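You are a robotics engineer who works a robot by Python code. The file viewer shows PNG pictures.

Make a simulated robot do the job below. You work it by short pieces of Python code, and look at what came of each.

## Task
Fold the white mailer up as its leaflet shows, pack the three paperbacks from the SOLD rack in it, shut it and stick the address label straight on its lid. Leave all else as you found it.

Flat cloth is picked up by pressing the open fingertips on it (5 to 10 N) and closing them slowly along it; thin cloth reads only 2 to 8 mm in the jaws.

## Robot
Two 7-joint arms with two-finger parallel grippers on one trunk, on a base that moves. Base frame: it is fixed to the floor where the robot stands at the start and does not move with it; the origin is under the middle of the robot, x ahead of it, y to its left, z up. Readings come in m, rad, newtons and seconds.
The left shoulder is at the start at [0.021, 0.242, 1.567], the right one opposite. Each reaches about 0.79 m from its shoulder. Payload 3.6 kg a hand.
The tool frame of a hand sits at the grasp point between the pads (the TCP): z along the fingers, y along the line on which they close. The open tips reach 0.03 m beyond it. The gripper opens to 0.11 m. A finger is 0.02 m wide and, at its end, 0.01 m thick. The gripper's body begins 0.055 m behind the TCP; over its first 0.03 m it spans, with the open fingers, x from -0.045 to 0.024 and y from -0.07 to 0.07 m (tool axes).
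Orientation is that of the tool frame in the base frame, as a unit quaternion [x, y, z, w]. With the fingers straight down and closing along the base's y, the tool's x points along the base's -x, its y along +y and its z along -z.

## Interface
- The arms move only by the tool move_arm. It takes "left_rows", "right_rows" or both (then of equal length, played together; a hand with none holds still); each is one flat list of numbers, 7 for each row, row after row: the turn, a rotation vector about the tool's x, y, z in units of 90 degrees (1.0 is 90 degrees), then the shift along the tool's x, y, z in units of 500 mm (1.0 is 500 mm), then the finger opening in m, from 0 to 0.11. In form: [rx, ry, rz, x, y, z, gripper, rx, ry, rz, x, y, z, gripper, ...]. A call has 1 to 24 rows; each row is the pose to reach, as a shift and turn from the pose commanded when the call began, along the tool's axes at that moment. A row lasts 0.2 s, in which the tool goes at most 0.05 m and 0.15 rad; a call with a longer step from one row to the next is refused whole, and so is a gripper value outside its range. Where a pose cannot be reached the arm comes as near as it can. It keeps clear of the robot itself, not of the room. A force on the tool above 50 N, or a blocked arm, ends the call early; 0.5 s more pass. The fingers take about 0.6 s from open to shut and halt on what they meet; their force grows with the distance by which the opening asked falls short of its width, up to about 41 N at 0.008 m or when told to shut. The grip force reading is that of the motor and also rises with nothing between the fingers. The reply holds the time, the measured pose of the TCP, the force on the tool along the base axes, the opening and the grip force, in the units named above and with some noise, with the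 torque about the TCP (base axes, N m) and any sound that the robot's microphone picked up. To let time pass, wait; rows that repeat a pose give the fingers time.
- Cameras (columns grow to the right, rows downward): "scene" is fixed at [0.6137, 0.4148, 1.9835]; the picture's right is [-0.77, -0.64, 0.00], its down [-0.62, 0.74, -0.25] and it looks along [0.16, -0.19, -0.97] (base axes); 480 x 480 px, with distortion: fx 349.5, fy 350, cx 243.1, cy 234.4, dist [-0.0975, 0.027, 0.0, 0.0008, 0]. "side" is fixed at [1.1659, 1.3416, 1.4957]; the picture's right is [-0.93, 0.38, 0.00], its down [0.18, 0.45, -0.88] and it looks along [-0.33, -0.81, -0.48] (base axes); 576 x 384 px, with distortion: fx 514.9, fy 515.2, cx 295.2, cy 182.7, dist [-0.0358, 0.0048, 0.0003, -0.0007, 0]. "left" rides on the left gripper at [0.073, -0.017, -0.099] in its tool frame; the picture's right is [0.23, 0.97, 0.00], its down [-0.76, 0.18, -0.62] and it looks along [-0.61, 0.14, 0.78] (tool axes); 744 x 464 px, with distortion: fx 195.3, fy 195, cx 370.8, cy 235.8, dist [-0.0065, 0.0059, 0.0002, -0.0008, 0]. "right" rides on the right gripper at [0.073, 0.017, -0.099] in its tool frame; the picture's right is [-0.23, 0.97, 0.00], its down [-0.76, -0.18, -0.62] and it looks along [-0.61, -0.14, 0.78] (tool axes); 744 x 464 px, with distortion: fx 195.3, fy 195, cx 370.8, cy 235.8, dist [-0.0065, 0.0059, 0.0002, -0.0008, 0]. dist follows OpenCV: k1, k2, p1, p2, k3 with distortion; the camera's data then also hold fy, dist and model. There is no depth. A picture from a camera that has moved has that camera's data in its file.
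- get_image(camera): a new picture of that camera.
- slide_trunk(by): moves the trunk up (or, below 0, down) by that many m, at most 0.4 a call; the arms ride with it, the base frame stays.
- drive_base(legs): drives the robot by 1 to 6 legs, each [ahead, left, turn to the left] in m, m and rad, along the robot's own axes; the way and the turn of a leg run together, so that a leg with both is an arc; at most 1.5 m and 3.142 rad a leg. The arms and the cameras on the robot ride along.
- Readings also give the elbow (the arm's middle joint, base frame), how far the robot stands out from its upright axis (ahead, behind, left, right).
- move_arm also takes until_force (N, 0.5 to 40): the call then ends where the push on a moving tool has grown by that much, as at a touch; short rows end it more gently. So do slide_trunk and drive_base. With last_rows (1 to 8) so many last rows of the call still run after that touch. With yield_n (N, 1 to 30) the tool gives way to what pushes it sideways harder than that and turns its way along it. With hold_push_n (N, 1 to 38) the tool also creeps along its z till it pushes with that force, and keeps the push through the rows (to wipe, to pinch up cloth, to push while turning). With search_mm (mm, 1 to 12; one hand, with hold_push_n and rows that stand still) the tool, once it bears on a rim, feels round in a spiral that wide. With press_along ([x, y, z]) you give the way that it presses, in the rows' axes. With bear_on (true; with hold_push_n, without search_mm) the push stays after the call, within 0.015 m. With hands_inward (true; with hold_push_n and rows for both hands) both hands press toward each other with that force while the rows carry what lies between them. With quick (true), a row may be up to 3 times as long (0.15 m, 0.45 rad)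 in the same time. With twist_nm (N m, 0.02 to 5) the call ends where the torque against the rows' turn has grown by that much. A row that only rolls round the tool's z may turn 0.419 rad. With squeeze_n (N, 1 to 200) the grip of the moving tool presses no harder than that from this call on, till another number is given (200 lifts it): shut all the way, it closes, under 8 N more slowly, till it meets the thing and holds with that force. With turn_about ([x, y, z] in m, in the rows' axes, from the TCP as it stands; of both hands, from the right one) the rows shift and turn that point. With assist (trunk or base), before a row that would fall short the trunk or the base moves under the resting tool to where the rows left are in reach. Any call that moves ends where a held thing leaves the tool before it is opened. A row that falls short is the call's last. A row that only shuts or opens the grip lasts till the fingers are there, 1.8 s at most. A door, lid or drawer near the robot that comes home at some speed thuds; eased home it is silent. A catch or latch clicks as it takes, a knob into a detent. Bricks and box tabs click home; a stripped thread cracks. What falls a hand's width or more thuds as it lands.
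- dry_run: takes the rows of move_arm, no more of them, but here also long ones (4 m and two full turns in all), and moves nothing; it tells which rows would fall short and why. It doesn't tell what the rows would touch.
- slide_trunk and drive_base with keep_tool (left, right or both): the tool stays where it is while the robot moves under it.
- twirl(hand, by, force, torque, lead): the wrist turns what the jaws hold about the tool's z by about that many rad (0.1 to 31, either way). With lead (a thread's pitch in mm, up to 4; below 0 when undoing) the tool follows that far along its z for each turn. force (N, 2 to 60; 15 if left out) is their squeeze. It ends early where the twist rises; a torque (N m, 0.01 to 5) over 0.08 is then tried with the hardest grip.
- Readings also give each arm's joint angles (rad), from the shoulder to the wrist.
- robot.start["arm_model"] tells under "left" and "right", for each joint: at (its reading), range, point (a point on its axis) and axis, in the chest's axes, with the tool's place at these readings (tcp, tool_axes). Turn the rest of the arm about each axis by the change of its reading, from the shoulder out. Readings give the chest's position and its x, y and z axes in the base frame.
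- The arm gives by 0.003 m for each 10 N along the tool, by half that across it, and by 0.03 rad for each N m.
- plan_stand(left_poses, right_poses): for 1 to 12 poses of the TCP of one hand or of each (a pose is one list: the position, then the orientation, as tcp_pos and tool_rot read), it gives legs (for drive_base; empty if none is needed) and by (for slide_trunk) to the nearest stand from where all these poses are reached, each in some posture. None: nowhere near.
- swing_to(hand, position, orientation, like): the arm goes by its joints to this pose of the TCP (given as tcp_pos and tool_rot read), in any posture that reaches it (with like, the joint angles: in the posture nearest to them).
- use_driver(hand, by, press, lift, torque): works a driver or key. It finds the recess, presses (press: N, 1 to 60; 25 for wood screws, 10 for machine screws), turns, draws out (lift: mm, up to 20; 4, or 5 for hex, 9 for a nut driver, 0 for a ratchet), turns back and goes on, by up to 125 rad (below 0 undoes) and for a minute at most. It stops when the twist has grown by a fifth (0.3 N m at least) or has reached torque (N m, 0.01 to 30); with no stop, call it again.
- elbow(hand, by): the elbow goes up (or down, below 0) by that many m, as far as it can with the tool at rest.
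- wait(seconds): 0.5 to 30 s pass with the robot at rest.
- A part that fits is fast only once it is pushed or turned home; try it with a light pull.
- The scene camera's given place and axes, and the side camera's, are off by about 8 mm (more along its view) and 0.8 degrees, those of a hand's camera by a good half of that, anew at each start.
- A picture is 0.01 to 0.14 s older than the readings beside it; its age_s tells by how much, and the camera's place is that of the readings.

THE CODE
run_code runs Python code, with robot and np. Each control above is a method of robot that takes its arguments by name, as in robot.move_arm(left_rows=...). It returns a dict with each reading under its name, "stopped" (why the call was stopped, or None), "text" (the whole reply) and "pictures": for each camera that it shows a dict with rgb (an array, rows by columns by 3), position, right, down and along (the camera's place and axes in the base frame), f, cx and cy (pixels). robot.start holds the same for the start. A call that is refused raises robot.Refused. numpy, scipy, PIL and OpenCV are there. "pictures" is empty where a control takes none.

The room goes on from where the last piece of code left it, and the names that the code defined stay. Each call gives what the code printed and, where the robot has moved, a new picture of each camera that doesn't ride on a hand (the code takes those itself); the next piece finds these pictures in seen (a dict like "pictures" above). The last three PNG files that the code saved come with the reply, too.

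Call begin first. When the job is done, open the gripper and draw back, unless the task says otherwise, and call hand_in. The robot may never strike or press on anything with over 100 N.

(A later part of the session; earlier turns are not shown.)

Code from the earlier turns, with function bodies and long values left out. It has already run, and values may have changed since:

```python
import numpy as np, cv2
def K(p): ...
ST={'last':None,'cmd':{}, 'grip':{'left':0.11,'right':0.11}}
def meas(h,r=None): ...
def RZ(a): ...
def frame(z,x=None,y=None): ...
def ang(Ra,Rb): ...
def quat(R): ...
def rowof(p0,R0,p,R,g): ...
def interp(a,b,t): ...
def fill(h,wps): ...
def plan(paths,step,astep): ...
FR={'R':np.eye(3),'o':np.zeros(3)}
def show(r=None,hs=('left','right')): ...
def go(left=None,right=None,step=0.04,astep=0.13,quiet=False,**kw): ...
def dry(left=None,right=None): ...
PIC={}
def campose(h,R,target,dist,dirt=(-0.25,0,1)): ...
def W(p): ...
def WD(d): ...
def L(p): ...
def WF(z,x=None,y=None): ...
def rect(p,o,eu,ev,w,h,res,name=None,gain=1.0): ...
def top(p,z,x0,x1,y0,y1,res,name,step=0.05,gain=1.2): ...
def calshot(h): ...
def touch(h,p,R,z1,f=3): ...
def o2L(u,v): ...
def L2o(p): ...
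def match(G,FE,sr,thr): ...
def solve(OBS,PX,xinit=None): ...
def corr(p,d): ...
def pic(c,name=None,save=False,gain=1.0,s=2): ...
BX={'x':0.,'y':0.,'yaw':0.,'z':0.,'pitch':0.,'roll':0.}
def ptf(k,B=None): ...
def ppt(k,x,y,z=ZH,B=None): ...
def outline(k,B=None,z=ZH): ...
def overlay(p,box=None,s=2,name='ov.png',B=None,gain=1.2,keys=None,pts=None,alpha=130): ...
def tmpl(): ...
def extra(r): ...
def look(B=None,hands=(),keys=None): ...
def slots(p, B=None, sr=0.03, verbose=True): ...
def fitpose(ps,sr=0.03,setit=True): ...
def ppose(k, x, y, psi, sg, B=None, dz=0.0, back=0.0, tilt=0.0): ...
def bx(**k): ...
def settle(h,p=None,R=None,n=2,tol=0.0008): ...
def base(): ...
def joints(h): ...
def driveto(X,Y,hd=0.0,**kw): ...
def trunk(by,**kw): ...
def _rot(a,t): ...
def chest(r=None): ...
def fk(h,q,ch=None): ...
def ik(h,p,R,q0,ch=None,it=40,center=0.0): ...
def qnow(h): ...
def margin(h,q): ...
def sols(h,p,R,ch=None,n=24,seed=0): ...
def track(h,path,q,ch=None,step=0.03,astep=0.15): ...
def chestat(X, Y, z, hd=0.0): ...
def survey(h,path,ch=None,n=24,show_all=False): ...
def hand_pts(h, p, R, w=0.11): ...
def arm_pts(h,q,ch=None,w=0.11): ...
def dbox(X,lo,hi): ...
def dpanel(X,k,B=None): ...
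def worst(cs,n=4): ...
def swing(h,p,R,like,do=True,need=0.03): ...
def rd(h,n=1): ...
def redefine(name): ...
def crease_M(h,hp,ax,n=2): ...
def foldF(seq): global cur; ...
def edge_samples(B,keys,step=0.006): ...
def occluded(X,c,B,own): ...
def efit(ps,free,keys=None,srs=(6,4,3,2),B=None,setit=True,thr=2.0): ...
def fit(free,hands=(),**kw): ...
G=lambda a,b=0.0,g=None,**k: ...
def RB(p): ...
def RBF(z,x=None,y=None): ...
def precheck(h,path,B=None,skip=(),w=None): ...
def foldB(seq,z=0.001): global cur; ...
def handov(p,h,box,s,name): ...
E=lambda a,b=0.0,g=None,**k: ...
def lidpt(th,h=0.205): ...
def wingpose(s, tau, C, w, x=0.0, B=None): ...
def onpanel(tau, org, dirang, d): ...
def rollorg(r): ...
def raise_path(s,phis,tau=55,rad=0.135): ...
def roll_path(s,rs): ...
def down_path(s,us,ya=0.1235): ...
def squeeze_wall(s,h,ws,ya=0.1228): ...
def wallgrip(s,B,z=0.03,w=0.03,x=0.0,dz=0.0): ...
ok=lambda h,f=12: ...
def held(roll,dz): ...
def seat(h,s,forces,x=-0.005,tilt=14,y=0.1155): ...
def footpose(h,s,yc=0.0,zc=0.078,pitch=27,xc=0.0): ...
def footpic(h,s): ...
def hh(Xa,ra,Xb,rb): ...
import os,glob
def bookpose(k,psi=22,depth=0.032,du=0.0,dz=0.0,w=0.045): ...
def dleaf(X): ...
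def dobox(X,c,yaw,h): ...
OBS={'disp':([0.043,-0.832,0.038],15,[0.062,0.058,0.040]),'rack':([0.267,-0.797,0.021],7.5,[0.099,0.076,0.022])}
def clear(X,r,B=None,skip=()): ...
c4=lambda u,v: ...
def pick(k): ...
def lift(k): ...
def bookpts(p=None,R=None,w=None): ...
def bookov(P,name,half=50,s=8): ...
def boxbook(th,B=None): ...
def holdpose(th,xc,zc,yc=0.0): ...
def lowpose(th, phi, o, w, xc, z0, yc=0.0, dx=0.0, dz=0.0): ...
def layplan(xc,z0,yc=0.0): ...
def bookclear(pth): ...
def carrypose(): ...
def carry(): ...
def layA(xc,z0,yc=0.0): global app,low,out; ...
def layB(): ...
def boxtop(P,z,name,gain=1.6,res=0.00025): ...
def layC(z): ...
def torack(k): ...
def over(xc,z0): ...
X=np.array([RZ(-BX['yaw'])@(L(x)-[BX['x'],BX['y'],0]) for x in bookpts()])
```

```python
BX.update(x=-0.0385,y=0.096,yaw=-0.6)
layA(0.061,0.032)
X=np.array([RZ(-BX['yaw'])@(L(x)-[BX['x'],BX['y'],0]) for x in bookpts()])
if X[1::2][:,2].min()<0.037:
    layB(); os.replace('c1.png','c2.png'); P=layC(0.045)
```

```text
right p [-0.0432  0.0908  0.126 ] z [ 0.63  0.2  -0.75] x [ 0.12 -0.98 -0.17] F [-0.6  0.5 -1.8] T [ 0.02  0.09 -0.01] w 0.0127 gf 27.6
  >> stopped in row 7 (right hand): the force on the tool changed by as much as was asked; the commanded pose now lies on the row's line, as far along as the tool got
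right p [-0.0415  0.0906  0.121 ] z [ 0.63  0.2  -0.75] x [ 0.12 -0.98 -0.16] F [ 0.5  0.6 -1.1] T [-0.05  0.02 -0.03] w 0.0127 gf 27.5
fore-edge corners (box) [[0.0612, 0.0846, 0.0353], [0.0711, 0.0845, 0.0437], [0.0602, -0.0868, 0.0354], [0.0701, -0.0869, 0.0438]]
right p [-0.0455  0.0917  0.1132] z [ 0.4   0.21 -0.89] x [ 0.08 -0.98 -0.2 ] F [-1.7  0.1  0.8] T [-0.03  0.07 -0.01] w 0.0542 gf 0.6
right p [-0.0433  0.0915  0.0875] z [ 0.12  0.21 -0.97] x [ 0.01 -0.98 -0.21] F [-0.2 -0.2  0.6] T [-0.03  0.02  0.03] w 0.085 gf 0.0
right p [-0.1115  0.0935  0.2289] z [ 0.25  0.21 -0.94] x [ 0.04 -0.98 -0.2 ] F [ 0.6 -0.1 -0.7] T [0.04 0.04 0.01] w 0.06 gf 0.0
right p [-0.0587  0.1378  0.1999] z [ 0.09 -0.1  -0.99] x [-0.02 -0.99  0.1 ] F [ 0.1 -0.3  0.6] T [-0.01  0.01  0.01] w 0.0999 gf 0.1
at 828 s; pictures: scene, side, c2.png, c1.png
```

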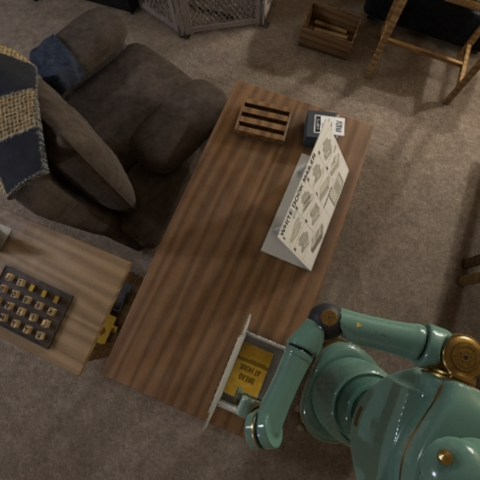

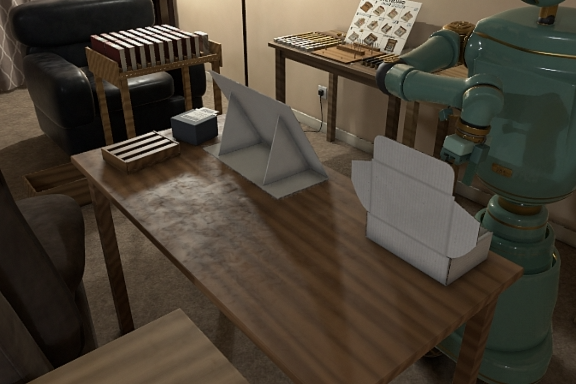

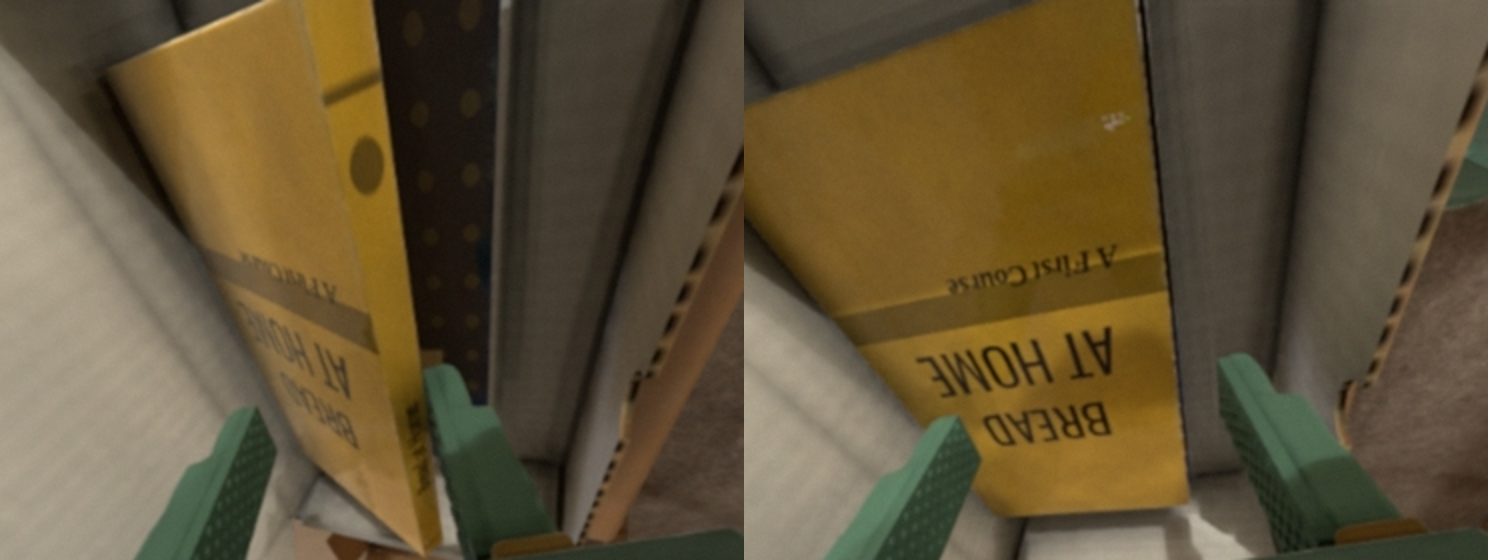

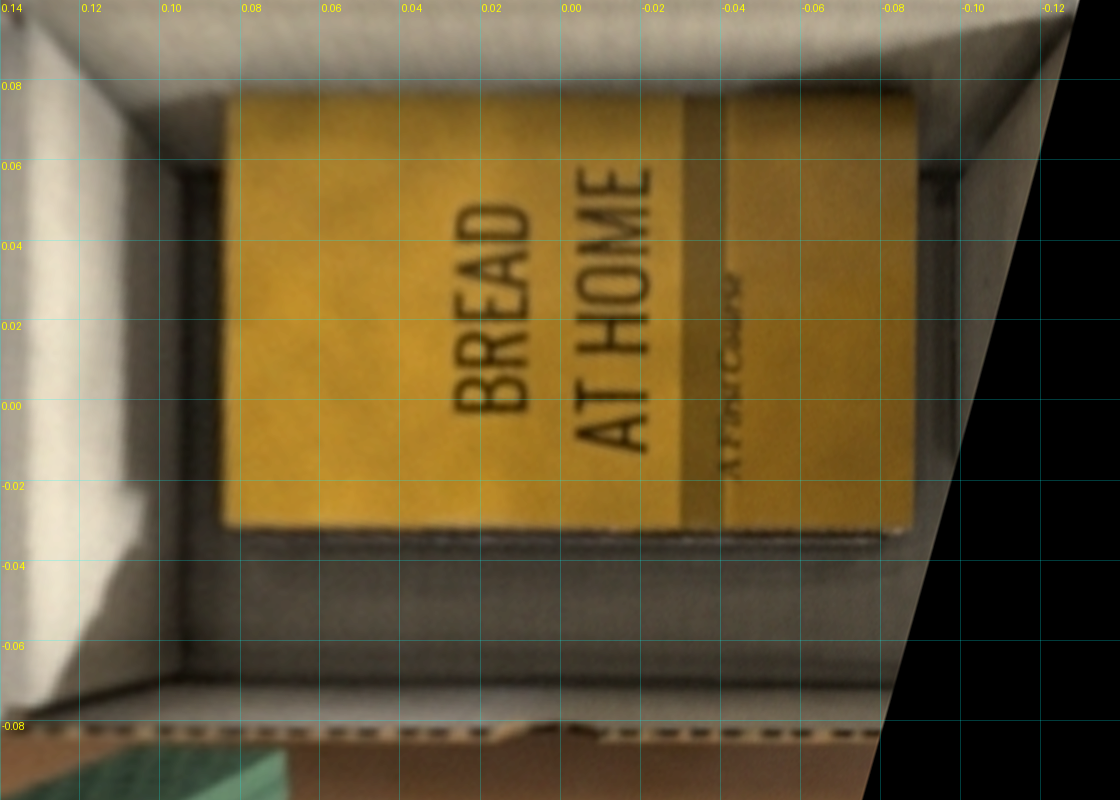

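```python
OBS['books']=(BP(0.021,-0.001,0.024),BX['yaw'],[0.054,0.087,0.021])
vw=(W(BP(-0.10,-0.03,0.24)),BF([0.55,0.1,-1],x=[-1,-0.6,0]),0.10)
precheck('right',[vw],arm=True); go(right=[vw])
fit('x y yaw lid T',hands=('right',)); overlay(PIC['right'],(0,0,744,400),2,'right.png')
def tuckpose(tau,back=0.0,w=0.0,y0=-0.02,B=None,**k): return (*ppose('T',0.3295,y0,180,1,dict(B or BX,T=tau,**k),back=back),w)
pth=[tuckpose(0,0.06,0.03),tuckpose(0,0,0.03)]+[tuckpose(t) for t in range(15,106,15)]+[tuckpose(70),tuckpose(70,0.06,0.03)]
for Xb,Yb,zc in ((-0.528,0.089,0.386),(-0.6,0.089,0.386),(-0.6,0.089,0.5),(-0.62,0.089,0.45)):
    ch=chestat(Xb,Yb,zc); q,e,_=ik('right',pth[0][0],pth[0][1],qnow('right'),ch,80,0.2); o=track('right',[x[:2] for x in pth],q,ch)
    print(Xb,zc,round(max(x[1] for x in o),4),[round(x[2],2) for x in o],o[0][0].round(2),o[-3][0].round(2))
```

```text
ik err 0.0 marg 0.22 qend [ 1.89  0.29 -1.59  2.3   1.84 -1.98  2.06]
  clear [('lid', 0.048), ('T', 0.05), ('dL', 0.087), ('F', 0.091)]
  arm [('T', 0.115), ('leaf', 0.137), ('lid', 0.158), ('dL', 0.17)]
right p [-0.1397  0.0664  0.2389] z [ 0.48  0.09 -0.87] x [-0.72 -0.53 -0.45] F [-0.2 -0.8  0.1] T [ 0.01 -0.03  0.01] w 0.0999 gf 0.1
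fit {'x': -0.0384, 'y': 0.0985, 'yaw': -1.1, 'lid': -3.6, 'T': 2.5} med px 0.48 n 463
-0.528 0.386 0.0001 [0.25, 0.29, 0.46, 0.58, 0.65, 0.52, 0.46, 0.46, 0.44, 0.46, 0.21] [ 1.94 -0.15 -1.25  0.53  2.49 -2.54  0.18] [ 1.48  0.19 -1.99  1.89  0.43 -2.42  1.23]
-0.6 0.386 0.1166 [0.16, 0.03, 0.08, 0.14, 0.28, 0.42, 0.54, 0.62, 0.64, 0.55, 0.49] [ 1.82 -0.24 -0.26  0.41  1.25 -2.53 -0.12] [ 1.11  0.24 -1.47  1.66 -0.28 -1.7   0.55]
-0.6 0.5 0.1055 [0.18, 0.09, 0.09, 0.19, 0.33, 0.45, 0.53, 0.56, 0.51, 0.53, 0.54] [ 1.53 -0.22 -0.41  0.48  1.16 -2.28 -0.28] [ 0.83  0.11 -1.39  1.2  -0.7  -1.41  0.73]
-0.62 0.45 0.1389 [0.2, 0.04, 0.09, 0.16, 0.29, 0.42, 0.52, 0.57, 0.55, 0.53, 0.52] [ 1.67 -0.21 -0.4   0.42  1.17 -2.32 -0.27] [ 0.94  0.15 -1.38  1.34 -0.57 -1.44  0.61]
at 831 s; pictures: scene, side, right.png
```

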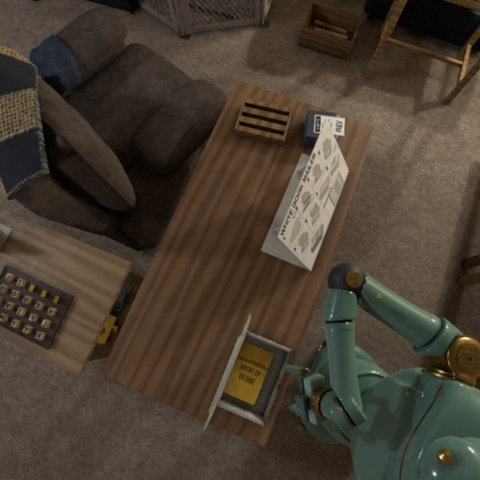

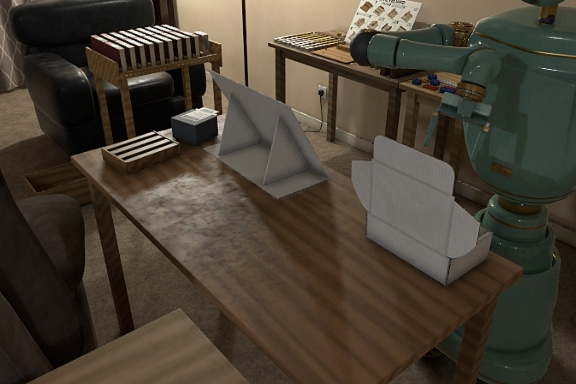

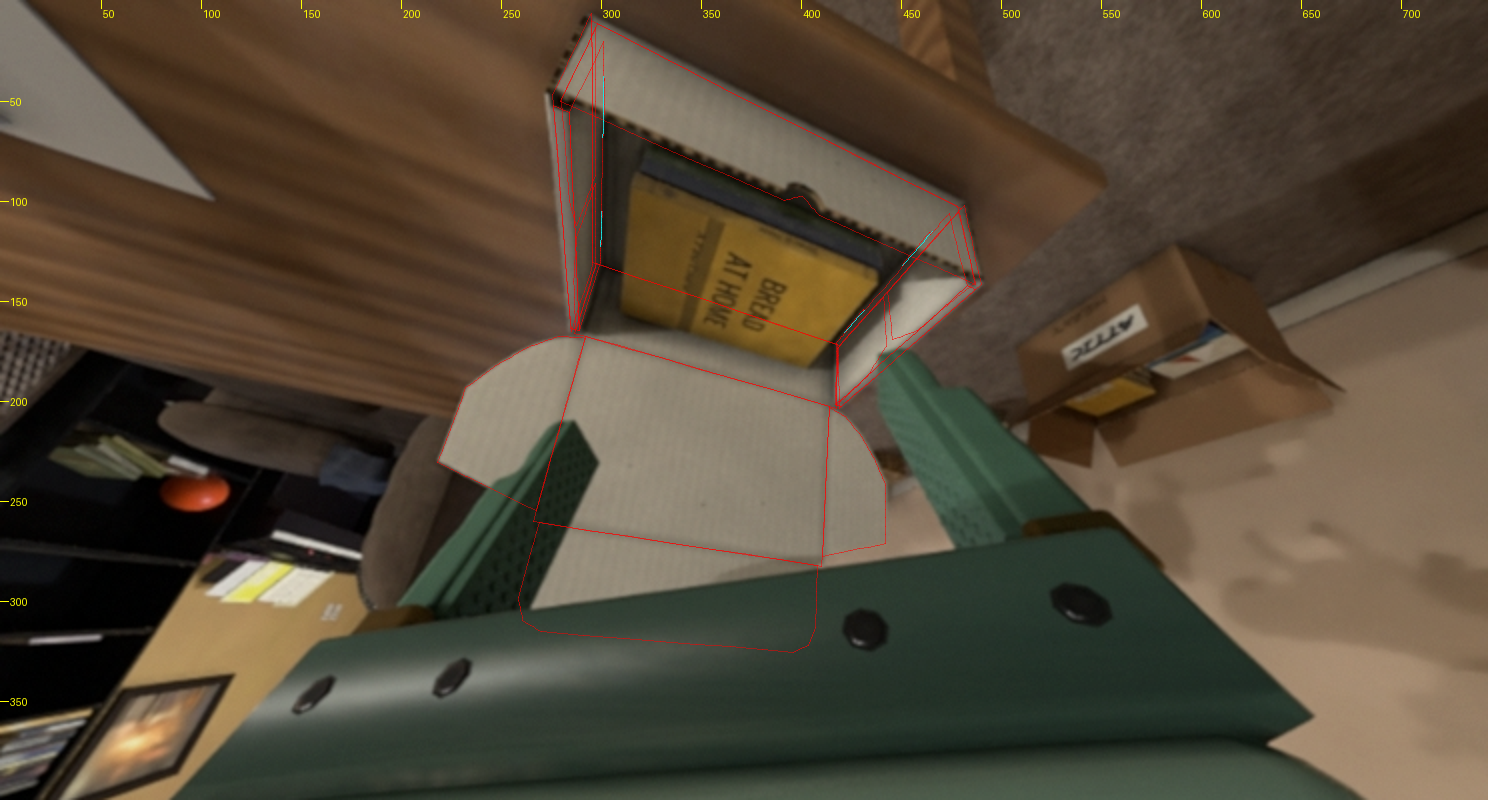

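```python
BX.update(T=0.5,lid=-3.0,yaw=-0.8,y=0.0975)
def tuckpose(tau,back=0.0,w=0.0,y0=-0.04,psi=150,B=None,**k): return (*ppose('T',0.3295,y0,psi,1,dict(B or BX,T=tau,**k),back=back),w)
for psi in (180,160,140):
    pth=[tuckpose(0,0.06,0.03,psi=psi),tuckpose(0,0,0.03,psi=psi)]+[tuckpose(t,psi=psi) for t in range(15,106,15)]+[tuckpose(70,psi=psi),tuckpose(70,0.06,0.03,psi=psi)]
    ch=chest(); q,e,_=ik('right',pth[0][0],pth[0][1],qnow('right'),ch,80,0.2); o=track('right',[x[:2] for x in pth],q,ch)
    taus=[0,0]+list(range(15,106,15))+[70,70]
    print(psi,round(max(x[1] for x in o),4),[round(x[2],2) for x in o],o[0][0].round(2),o[-3][0].round(2),worst([clear(*arm_pts('right',x[0],ch,0.01),bx(T=t),('T',)) for x,t in zip(o,taus)],3))
def flappose(s,f,lid,back=0.0,w=0.0,psi=38,d=0.103,h=0.036,sg=1,B=None):
    k='dL' if s>0 else 'dR'
    return (*ppose(k,0.1505+d,s*(0.110+h),180+s*psi,sg,dict(B or BX,lid=lid,**{k:f}),back=back),w)
st=[(0,-3)]*2+[(f,-3) for f in (20,40,60,80,92)]+[(92,l) for l in (10,20,30,40,50)]
for Xb,zc in ((-0.528,0.386),(-0.6,0.386),(-0.6,0.46)):
  ch=chestat(Xb,0.095,zc)
  for h,s in (('right',-1),('left',1)):
    for sg in (1,-1):
        pth=[flappose(s,f,l,back=0.06*(i==0),sg=sg) for i,(f,l) in enumerate(st)]
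        print(Xb,zc,h,sg,'x0',(FR['R'].T@pth[0][1][:,0]).round(1),'x1',(FR['R'].T@pth[-1][1][:,0]).round(1),worst([clear(*hand_pts(h,p,R,0.003),bx(T=67,dL=f,dR=f,lid=l),('dL','dR')) for (p,R,g),(f,l) in zip(pth,st)],3))
        survey(h,[x[:2] for x in pth],ch,n=8)
```

```text
180 0.0001 [0.31, 0.38, 0.5, 0.62, 0.62, 0.46, 0.4, 0.41, 0.48, 0.4, 0.16] [ 1.94 -0.06 -1.29  0.72  2.55 -2.53  0.24] [ 1.46  0.23 -1.98  1.94  0.33 -2.38  1.17] [('lid', 0.025), ('F', 0.056), ('dR', 0.066)]
160 0.0 [0.42, 0.5, 0.66, 0.72, 0.5, 0.34, 0.28, 0.29, 0.38, 0.28, 0.07] [ 1.77  0.21 -1.07  1.06  2.44 -2.26  0.14] [ 0.99  0.55 -1.45  2.06 -0.53 -1.29  0.35] [('lid', 0.023), ('MR', 0.057), ('F', 0.057)]
140 0.0 [0.47, 0.54, 0.75, 0.7, 0.51, 0.38, 0.33, 0.34, 0.41, 0.34, 0.14] [ 1.57  0.4  -0.91  1.24  2.39 -1.96 -0.07] [ 0.49  0.47 -0.71  2.04 -0.02 -0.29 -0.97] [('lid', 0.02), ('dR', 0.055), ('MR', 0.056)]
-0.528 0.386 right 1 x0 [-0.1 -0.8 -0.6] x1 [-0.1  0.  -1. ] [('T', 0.009), ('lid', 0.028), ('MR', 0.03)]
  err 0.000 marg 0.17 jump 0.21 q0 [ 1.44  0.69 -0.97  1.29  2.45 -1.93 -0.33] q1 [ 1.04  0.54 -1.87  2.17  0.04 -2.28  2.58] elb [-0.2  -0.33  0.32] [-0.24 -0.28  0.19]
-0.528 0.386 right -1 x0 [0.1 0.8 0.6] x1 [ 0.1 -0.   1. ] [('T', 0.009), ('lid', 0.028), ('MR', 0.03)]
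-0.528 0.386 left 1 x0 [ 0.  -0.8  0.6] x1 [0.1 0.  1. ] [('T', 0.009), ('lid', 0.028), ('ML', 0.03)]
-0.528 0.386 left -1 x0 [-0.   0.8 -0.6] x1 [-0.1 -0.  -1. ] [('T', 0.009), ('lid', 0.028), ('ML', 0.03)]
  err 0.000 marg 0.16 jump 0.23 q0 [ 1.7   0.74 -1.43  1.24  2.64 -1.69 -0.57] q1 [ 1.14  0.55 -1.97  2.18  0.11 -2.31  2.68] elb [-0.2   0.52  0.37] [-0.22  0.48  0.21]
-0.6 0.386 right 1 x0 [-0.1 -0.8 -0.6] x1 [-0.1  0.  -1. ] [('T', 0.009), ('lid', 0.028), ('MR', 0.03)]
  err 0.000 marg 0.38 jump 0.20 q0 [ 1.59  0.4  -0.96  0.68  2.41 -2.08 -0.54] q1 [ 1.07  0.54 -1.72  2.   -0.05 -1.95  2.41] elb [-0.22 -0.25  0.35] [-0.3  -0.28  0.2 ]
-0.6 0.386 right -1 x0 [0.1 0.8 0.6] x1 [ 0.1 -0.   1. ] [('T', 0.009), ('lid', 0.028), ('MR', 0.03)]
-0.6 0.386 left 1 x0 [ 0.  -0.8  0.6] x1 [0.1 0.  1. ] [('T', 0.009), ('lid', 0.028), ('ML', 0.03)]
-0.6 0.386 left -1 x0 [-0.   0.8 -0.6] x1 [-0.1 -0.  -1. ] [('T', 0.009), ('lid', 0.028), ('ML', 0.03)]
  err 0.000 marg 0.16 jump 0.23 q0 [ 1.75  0.38 -1.44  0.53  2.76 -1.95 -0.75] q1 [ 1.21  0.55 -1.88  2.01  0.04 -1.99  2.54] elb [-0.22  0.43  0.38] [-0.28  0.48  0.23]
-0.6 0.46 right 1 x0 [-0.1 -0.8 -0.6] x1 [-0.1  0.  -1. ] [('T', 0.009), ('lid', 0.028), ('MR', 0.03)]
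-0.6 0.46 right -1 x0 [0.1 0.8 0.6] x1 [ 0.1 -0.   1. ] [('T', 0.009), ('lid', 0.028), ('MR', 0.03)]
-0.6 0.46 left 1 x0 [ 0.  -0.8  0.6] x1 [0.1 0.  1. ] [('T', 0.009), ('lid', 0.028), ('ML', 0.03)]
-0.6 0.46 left -1 x0 [-0.   0.8 -0.6] x1 [-0.1 -0.  -1. ] [('T', 0.009), ('lid', 0.028), ('ML', 0.03)]
at 831 s; pictures: none, as the robot has not moved
```

```python
def tuckpose(tau,back=0.0,w=0.0,y0=-0.03,psi=145,B=None,**k): return (*ppose('T',0.3315,y0,psi,1,dict(B or BX,T=tau,**k),back=back),w)
a=tuckpose(0,0.075,0.04); mid=(W(BP(-0.05,-0.09,0.33)),interp((0*a[0],meas('right')[1],0),(0*a[0],a[1],0),0.6)[1],0.04)
precheck('right',[mid,a],arm=True); r=dry(right=[mid,a,tuckpose(0,0,0.04)]+[tuckpose(t) for t in range(15,106,15)]+[tuckpose(70),tuckpose(70,0.06,0.03)])
if 'every row' in r['text']:
    go(right=[mid,a]); settle('right',a[0],a[1]); fit('x y yaw lid T',hands=('right',)); overlay(PIC['right'],(0,0,744,400),2,'right.png')
```

```text
ik err 0.0 marg 0.2 qend [ 1.64  0.34 -0.91  1.18  2.41 -2.1   0.03]
  clear [('T', 0.018), ('lid', 0.084), ('dR', 0.095), ('F', 0.145)]
  arm [('leaf', 0.126), ('T', 0.172), ('dR', 0.202), ('lid', 0.224)]
dry: every row is in reach
right p [0.0596 0.0043 0.3449] z [-0.06  0.58 -0.81] x [-0.05 -0.82 -0.58] F [-0.2  0.2  0.1] T [-0.04 -0.03 -0.02] w 0.0403 gf 0.0
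right p [0.059  0.0055 0.3432] z [-0.06  0.57 -0.82] x [-0.05 -0.82 -0.57] F [ 0.2  0.8 -0.3] T [ 0.   -0.03 -0.02] w 0.0403 gf 0.1
fit {'x': -0.0333, 'y': 0.099, 'yaw': -1.2, 'lid': -1.5, 'T': 0.4} med px 0.69 n 452
at 835 s; pictures: scene, side, right.png
```

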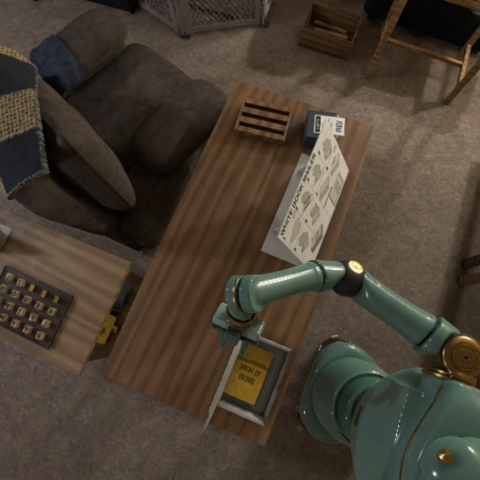

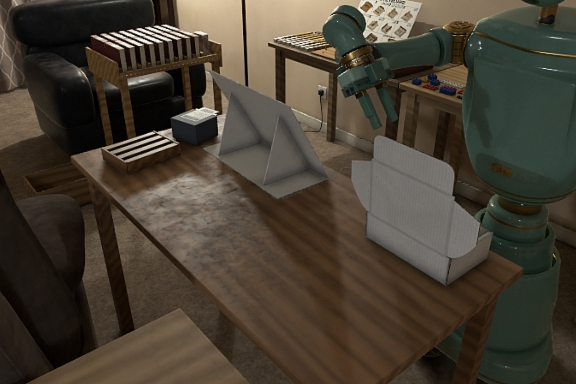

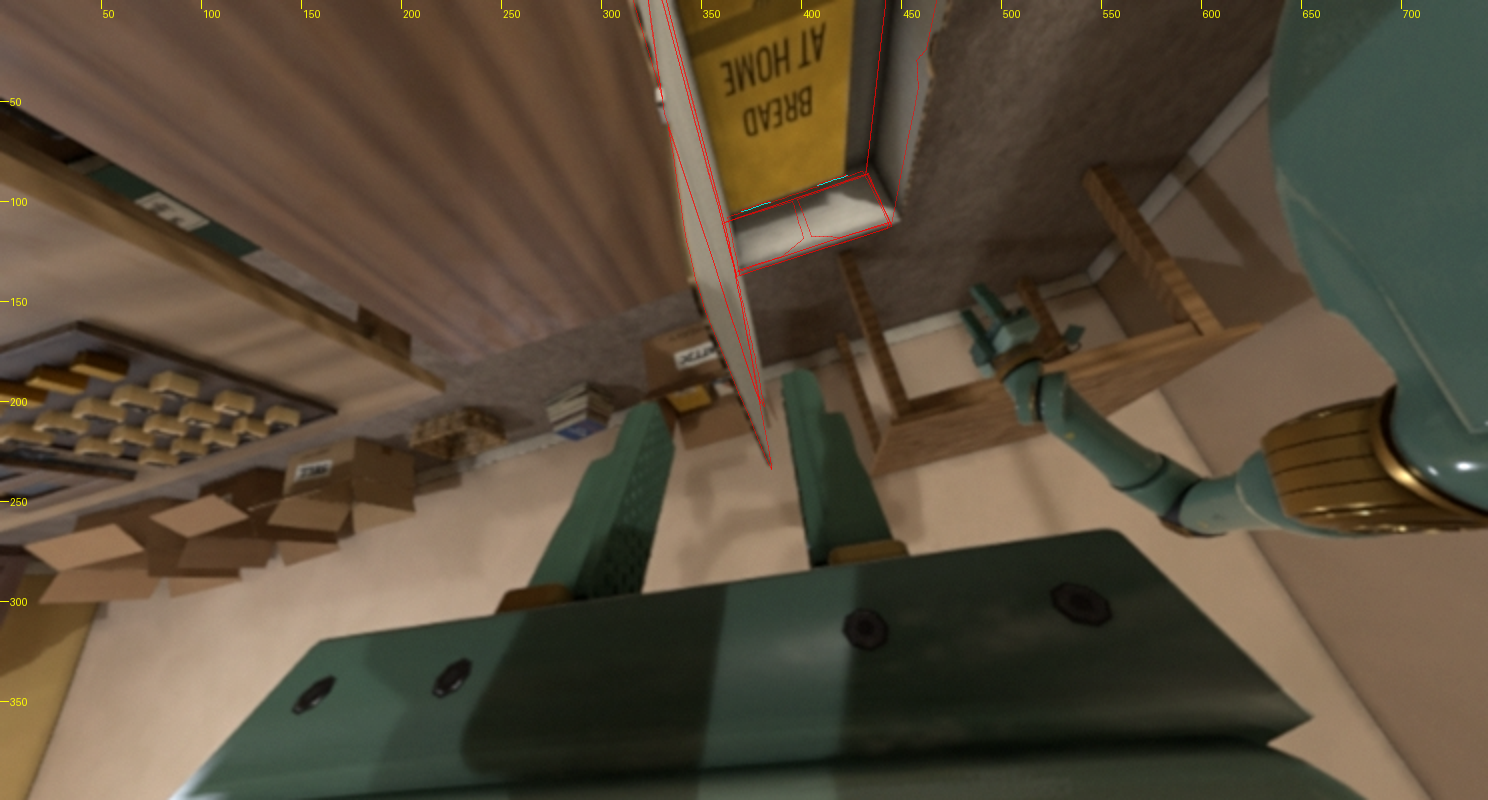

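```python
BX.update(x=-0.0378,y=0.098,yaw=-1.0,lid=-3.0,T=0.4)
fit('lid yaw',hands=('right',))
b=tuckpose(0,0,0.04); go(right=[b],step=0.012,until_force=3)
if ST['ok']:
    settle('right',b[0],b[1]); go(right=[(None,None,0.0)]*5,squeeze_n=30)
    for t0,t1 in ((0,40),(40,75),(75,102)):
        go(right=[tuckpose(t) for t in np.linspace(t0,t1,8)[1:]],step=0.02,astep=0.1)
        if not ST['ok']: break
    look(bx(T=102),hands=('right',))
```

```text
fit {'lid': -2.9, 'yaw': -1.3} med px 0.51 n 422
right p [0.0554 0.0517 0.2797] z [-0.05  0.57 -0.82] x [-0.06 -0.82 -0.57] F [-0.   0.6  0.4] T [-0.03  0.01 -0.02] w 0.0403 gf 0.0
right p [0.0535 0.0478 0.281 ] z [-0.05  0.57 -0.82] x [-0.06 -0.82 -0.57] F [-0.1 -0.4  0.1] T [ 0.02  0.03 -0.02] w 0.0403 gf 0.1
right p [0.0535 0.048  0.2813] z [-0.05  0.58 -0.81] x [-0.06 -0.82 -0.58] F [0.7 1.8 1.9] T [ 0.02 -0.03  0.13] w 0.0023 gf 25.7
right p [0.0161 0.0501 0.2727] z [ 0.49  0.56 -0.67] x [ 0.31 -0.83 -0.47] F [-1.4  0.5 -0.7] T [-0.17  0.33 -0.06] w 0.0023 gf 25.4
right p [-0.0049  0.0499  0.2443] z [ 0.78  0.55 -0.28] x [ 0.52 -0.83 -0.19] F [ 0.2  1.  -0.8] T [-0.07  0.42 -0.09] w 0.0023 gf 25.7
right p [-0.0074  0.0519  0.2192] z [0.82 0.56 0.1 ] x [ 0.55 -0.83  0.08] F [-0.5 -0.9 -0.5] T [-0.08  0.35  0.06] w 0.0023 gf 25.7
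at 849 s; pictures: scene, side, fx.png, right.png
```

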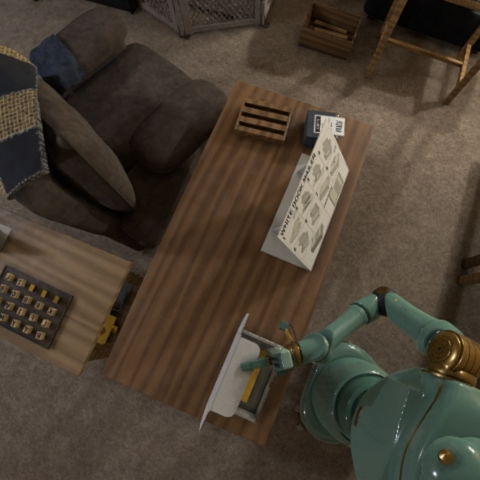

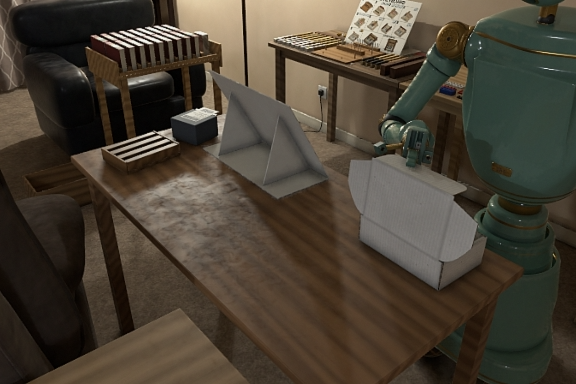

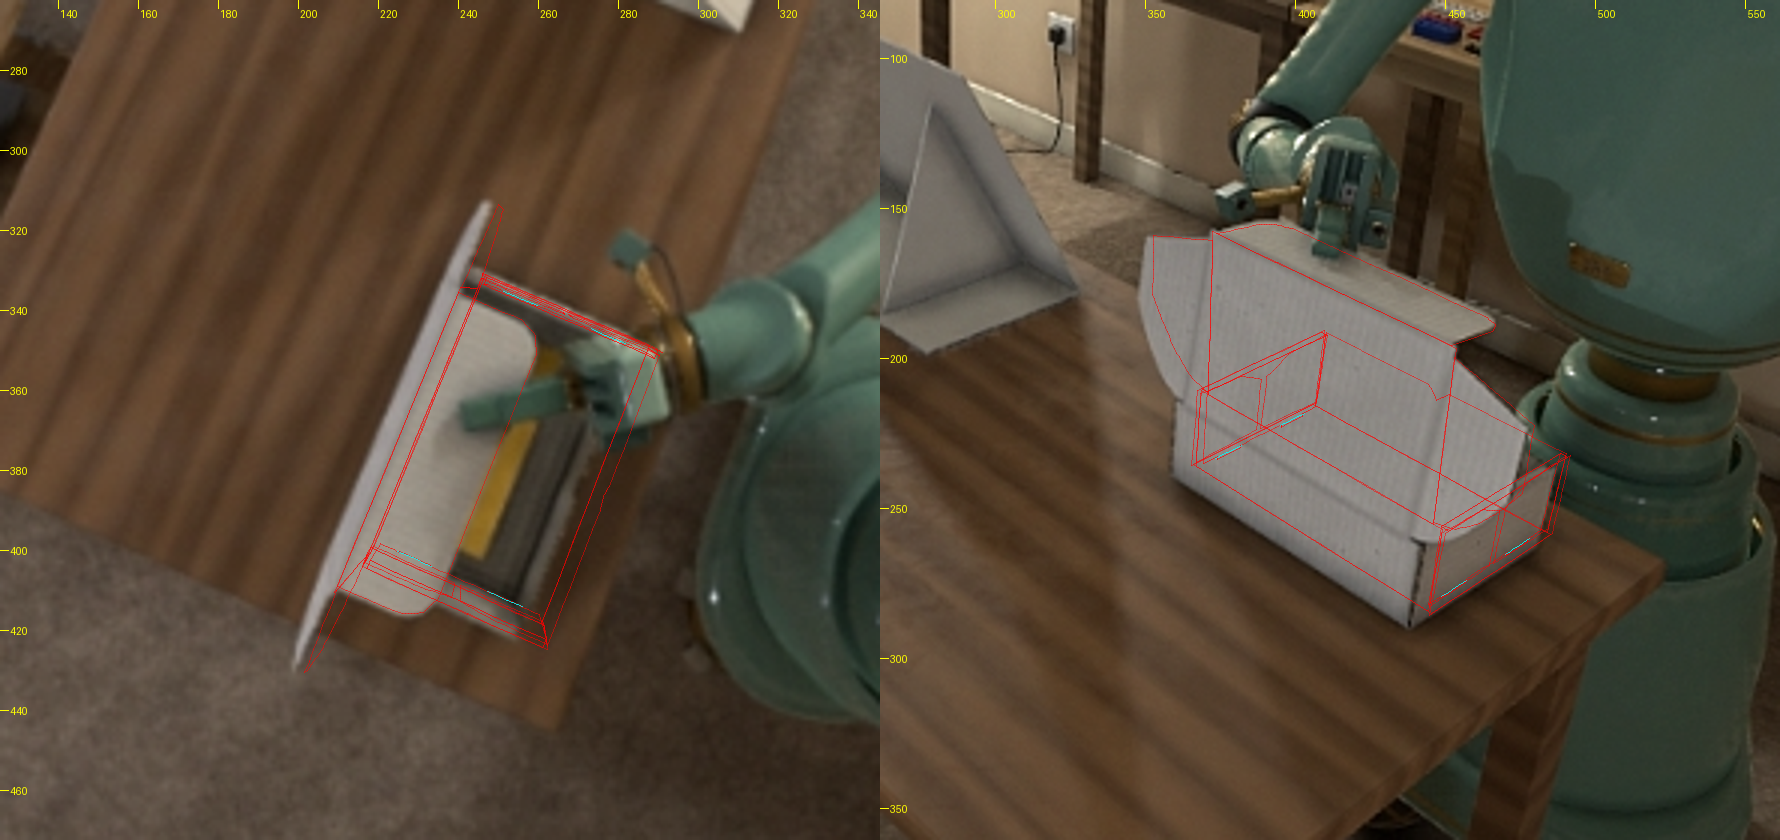

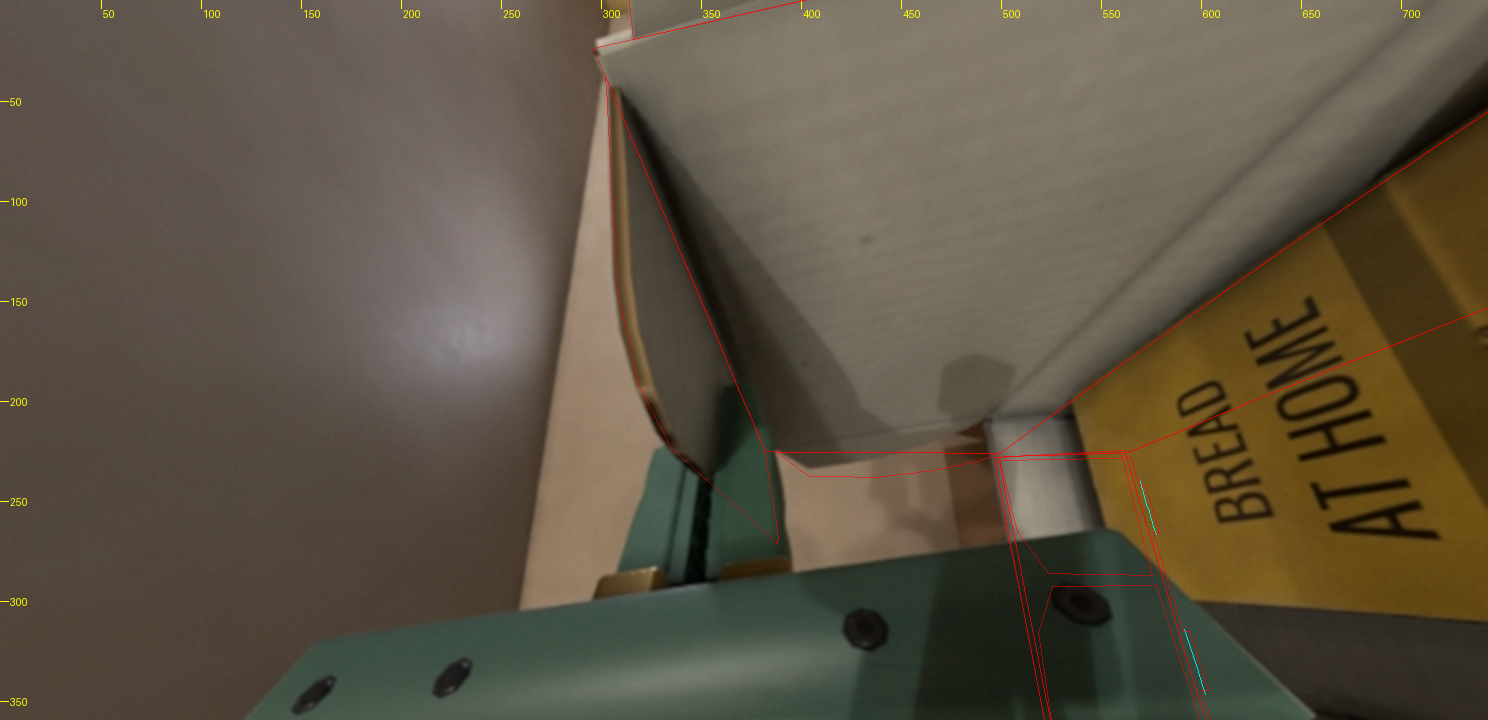

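```python
B0=dict(BX)
for t in (88,76,68):
    go(right=[tuckpose(t,B=B0)],step=0.01,astep=0.08); 
    T=FR['R'].T@np.array(ST['last']['right_ft_torque'])
    if T[1]<0.08: break
tl=t
go(right=[(None,None,0.035)]*4,quiet=True)
go(right=[tuckpose(tl,0.06,0.035,B=B0)],step=0.015)
BX.update(x=-0.016,lid=0,T=62)
fit('x y yaw lid T',hands=('right',),srs=(8,6,4,3,2)); look(hands=('right',))
```

```text
right p [-0.0066  0.0502  0.233 ] z [ 0.83  0.55 -0.09] x [ 0.55 -0.83 -0.06] F [0.6 0.9 0.4] T [-0.09  0.26 -0.09] w 0.0023 gf 25.6
right p [-0.0033  0.0505  0.2417] z [ 0.79  0.55 -0.26] x [ 0.52 -0.83 -0.18] F [ 0.8 -1.1 -1.1] T [-0.11  0.19 -0.04] w 0.0023 gf 25.5
right p [0.0002 0.048  0.2514] z [ 0.75  0.55 -0.36] x [ 0.49 -0.83 -0.25] F [ 0.6 -0.5 -0.5] T [-0.07  0.13 -0.07] w 0.0023 gf 25.0
right p [-0.048   0.0155  0.2705] z [ 0.75  0.56 -0.36] x [ 0.5  -0.83 -0.25] F [-0.6 -0.4  0.8] T [-0.01 -0.01 -0.03] w 0.0354 gf 0.1
fit {'x': -0.0126, 'y': 0.0965, 'yaw': -1.6, 'lid': 1.3, 'T': 59.7} med px 0.29 n 433
at 854 s; pictures: scene, side, fx.png, right.png
```

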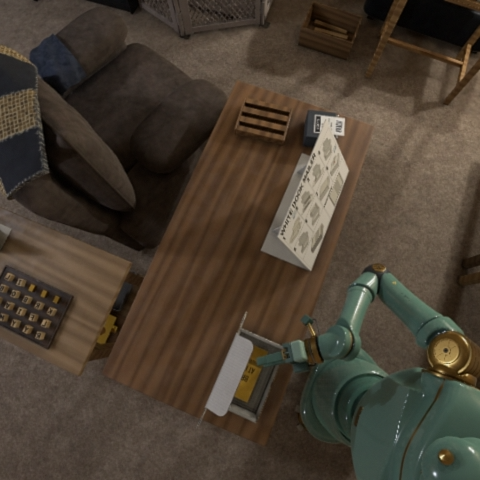

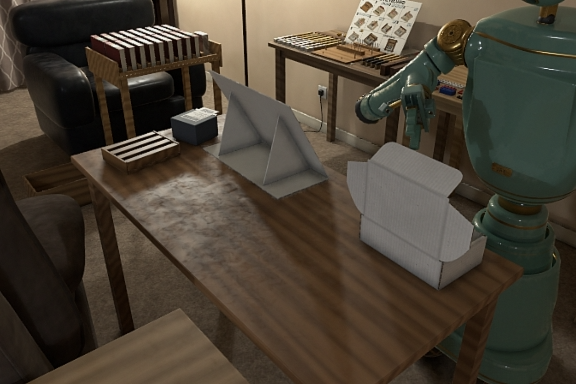

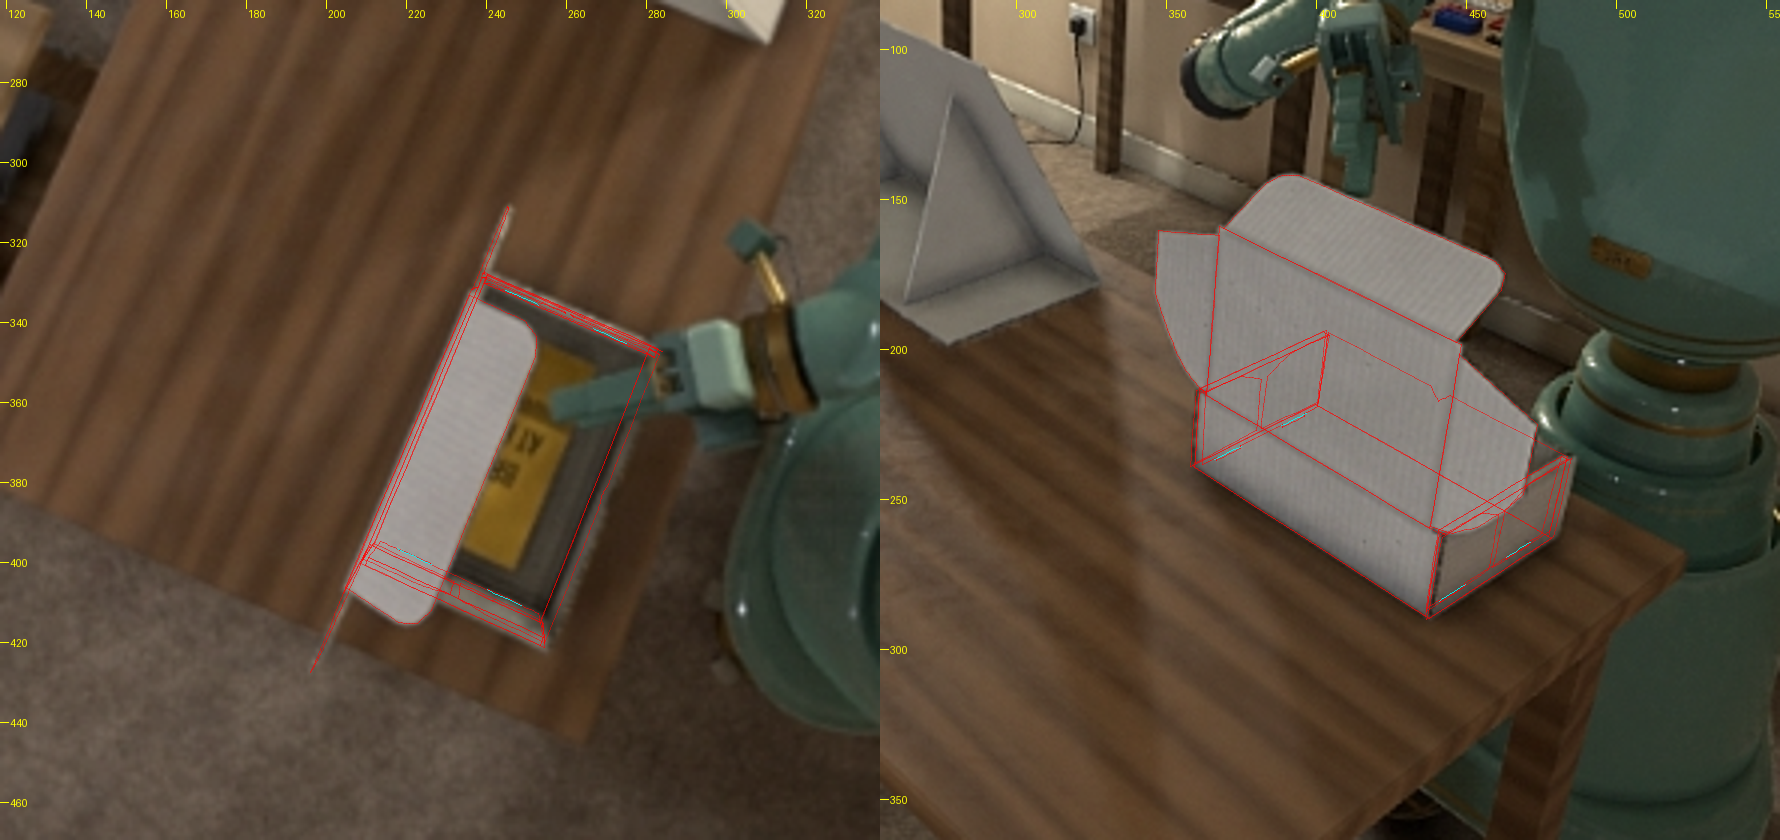

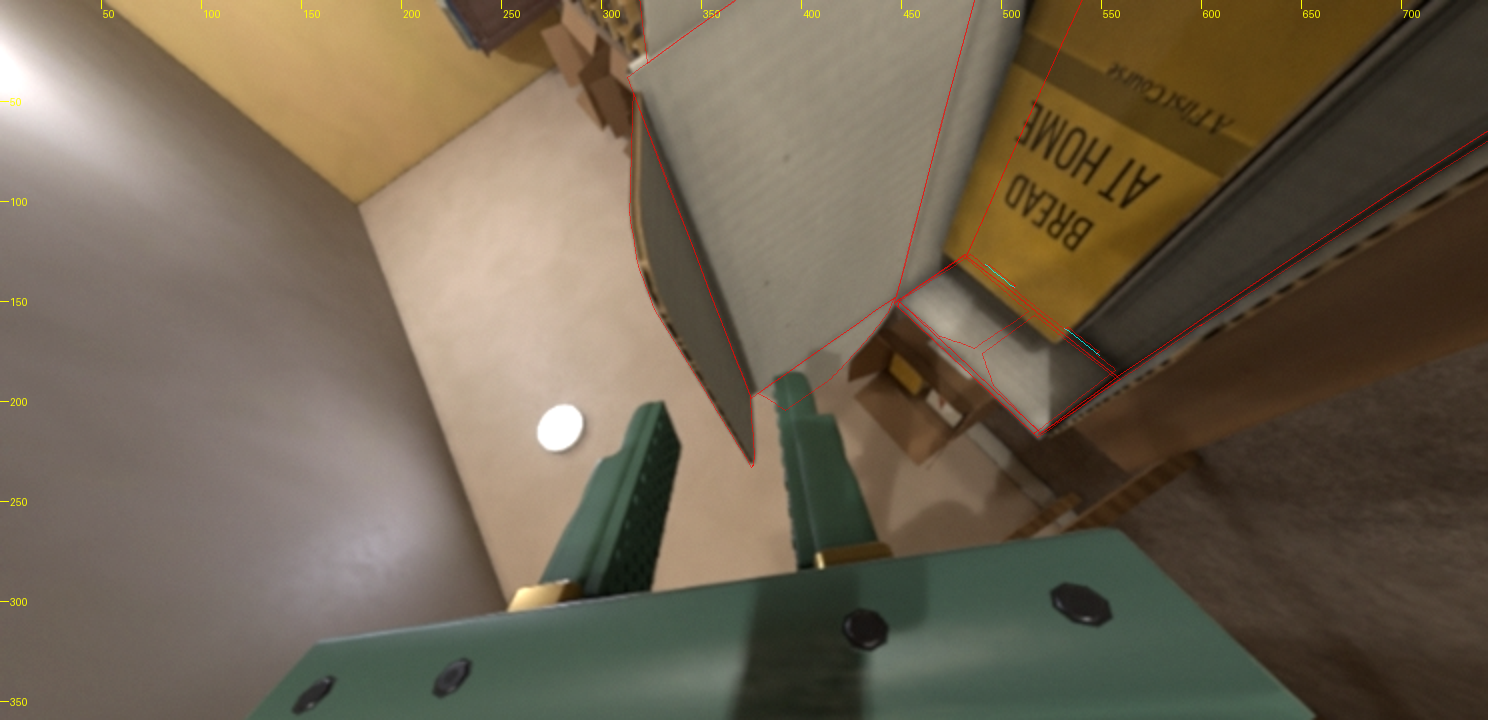

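```python
OBS['books']=(BP(0.021,-0.001,0.024),BX['yaw'],[0.054,0.087,0.021])
def flappose(s,f,lid,back=0.0,w=0.0,psi=36,d=0.100,h=0.036,B=None):
    k='dL' if s>0 else 'dR'
    return (*ppose(k,0.1505+d,s*(0.110+h),180+s*psi,-s,dict(B or BX,lid=lid,**{k:f}),back=back),w)
l0=BX['lid']
for psi in (30,36,42):
  for l in (45,50,55):
    print(psi,l,worst([clear(*hand_pts(h,*flappose(s,92,l,psi=psi)[:2],w),bx(dL=92,dR=92,lid=l),('dL','dR')) for h,s in (('left',1),('right',-1)) for w in (0.003,)],4), worst([clear(*hand_pts(h,*flappose(s,92,l,psi=psi)[:2],0.02),bx(dL=92,dR=92,lid=l),('dL','dR')) for h,s in (('left',1),('right',-1))],1))
aR=flappose(-1,0,l0,0.065,0.04); aL=flappose(1,0,l0,0.065,0.04)
pR=[(W(BP(-0.03,-0.17,0.29)),interp((aR[0],meas('right')[1],0),(aR[0],aR[1],0),0.5)[1],0.04),aR]
pL=[(W([-0.13,0.55,0.18]),WF([0.1,0.0,-1],x=[-1,0.3,0]),0.04),(W([-0.02,0.42,0.26]),WF([0.05,-0.3,-1],x=[-0.7,1,0]),0.04),aL]
st=[(f,l0) for f in (0,20,40,60,80,92)]+[(92,l) for l in (10,20,30,40,50)]
for h,s,pp in (('right',-1,pR),('left',1,pL)):
    precheck(h,pp,arm=True); full=pp+[flappose(s,f,l) for f,l in st]
    o=track(h,[meas(h)]+[x[:2] for x in full],qnow(h)); print(h,[round(x[1],3) for x in o],[round(x[2],2) for x in o],o[-1][0].round(2))
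    dry(**{h:pp})
```

```text
30 45 [('T', 0.004), ('lid', 0.027), ('ML', 0.039), ('MR', 0.039)] [('T', 0.004)]
30 50 [('T', 0.004), ('lid', 0.027), ('ML', 0.03), ('MR', 0.03)] [('T', 0.004)]
30 55 [('T', 0.004), ('ML', 0.02), ('MR', 0.02), ('IR', 0.022)] [('T', 0.004)]
36 45 [('T', 0.004), ('lid', 0.028), ('ML', 0.038), ('MR', 0.038)] [('T', 0.004)]
36 50 [('T', 0.004), ('lid', 0.028), ('ML', 0.029), ('MR', 0.029)] [('T', 0.004)]
36 55 [('T', 0.004), ('table', 0.012), ('ML', 0.017), ('MR', 0.017)] [('T', 0.004)]
42 45 [('T', 0.009), ('lid', 0.029), ('table', 0.033), ('MR', 0.037)] [('T', 0.009)]
42 50 [('T', 0.009), ('table', 0.013), ('ML', 0.025), ('MR', 0.025)] [('T', 0.009)]
42 55 [('table', -0.005), ('T', 0.009), ('F', 0.012), ('ML', 0.012)] [('table', -0.005)]
  ik err 0.0 marg 0.09 qend [ 1.41  0.62 -0.86  1.33  2.33 -1.96 -0.29]
  clear [('dR', 0.02), ('T', 0.024), ('leaf', 0.037), ('lid', 0.064)]
  arm [('leaf', 0.067), ('table', 0.162), ('T', 0.178), ('dR', 0.188)]
right [np.float64(0.0), np.float64(0.0), np.float64(0.0), np.float64(0.0), np.float64(0.0), np.float64(0.0), np.float64(0.0), np.float64(0.0), np.float64(0.0), np.float64(0.0), np.float64(0.0), np.float64(0.0), np.float64(0.0), np.float64(0.0)] [0.09, 0.11, 0.47, 0.59, 0.78, 0.63, 0.5, 0.47, 0.49, 0.39, 0.29, 0.26, 0.27, 0.34] [ 1.03  0.51 -1.77  2.11  0.02 -2.15  2.46]
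dry: every row is in reach
  ik err 0.0 marg 0.17 qend [ 1.51  0.74 -1.05  1.29  2.44 -1.87 -0.44]
  clear [('dL', 0.026), ('T', 0.072), ('lid', 0.073), ('ML', 0.164)]
  arm [('dL', 0.188), ('T', 0.213), ('lid', 0.226), ('table', 0.319)]
left [np.float64(0.0), np.float64(0.0), np.float64(0.0), np.float64(0.0), np.float64(0.0), np.float64(0.0), np.float64(0.0), np.float64(0.0), np.float64(0.0), np.float64(0.0), np.float64(0.0), np.float64(0.0), np.float64(0.0), np.float64(0.0), np.float64(0.0)] [0.2, 0.17, 0.45, 0.42, 0.48, 0.66, 0.63, 0.48, 0.43, 0.44, 0.32, 0.22, 0.19, 0.2, 0.28] [ 1.04  0.64 -1.79  2.17 -0.05 -2.06  2.46]
dry: every row is in reach
at 854 s; pictures: scene, side
```

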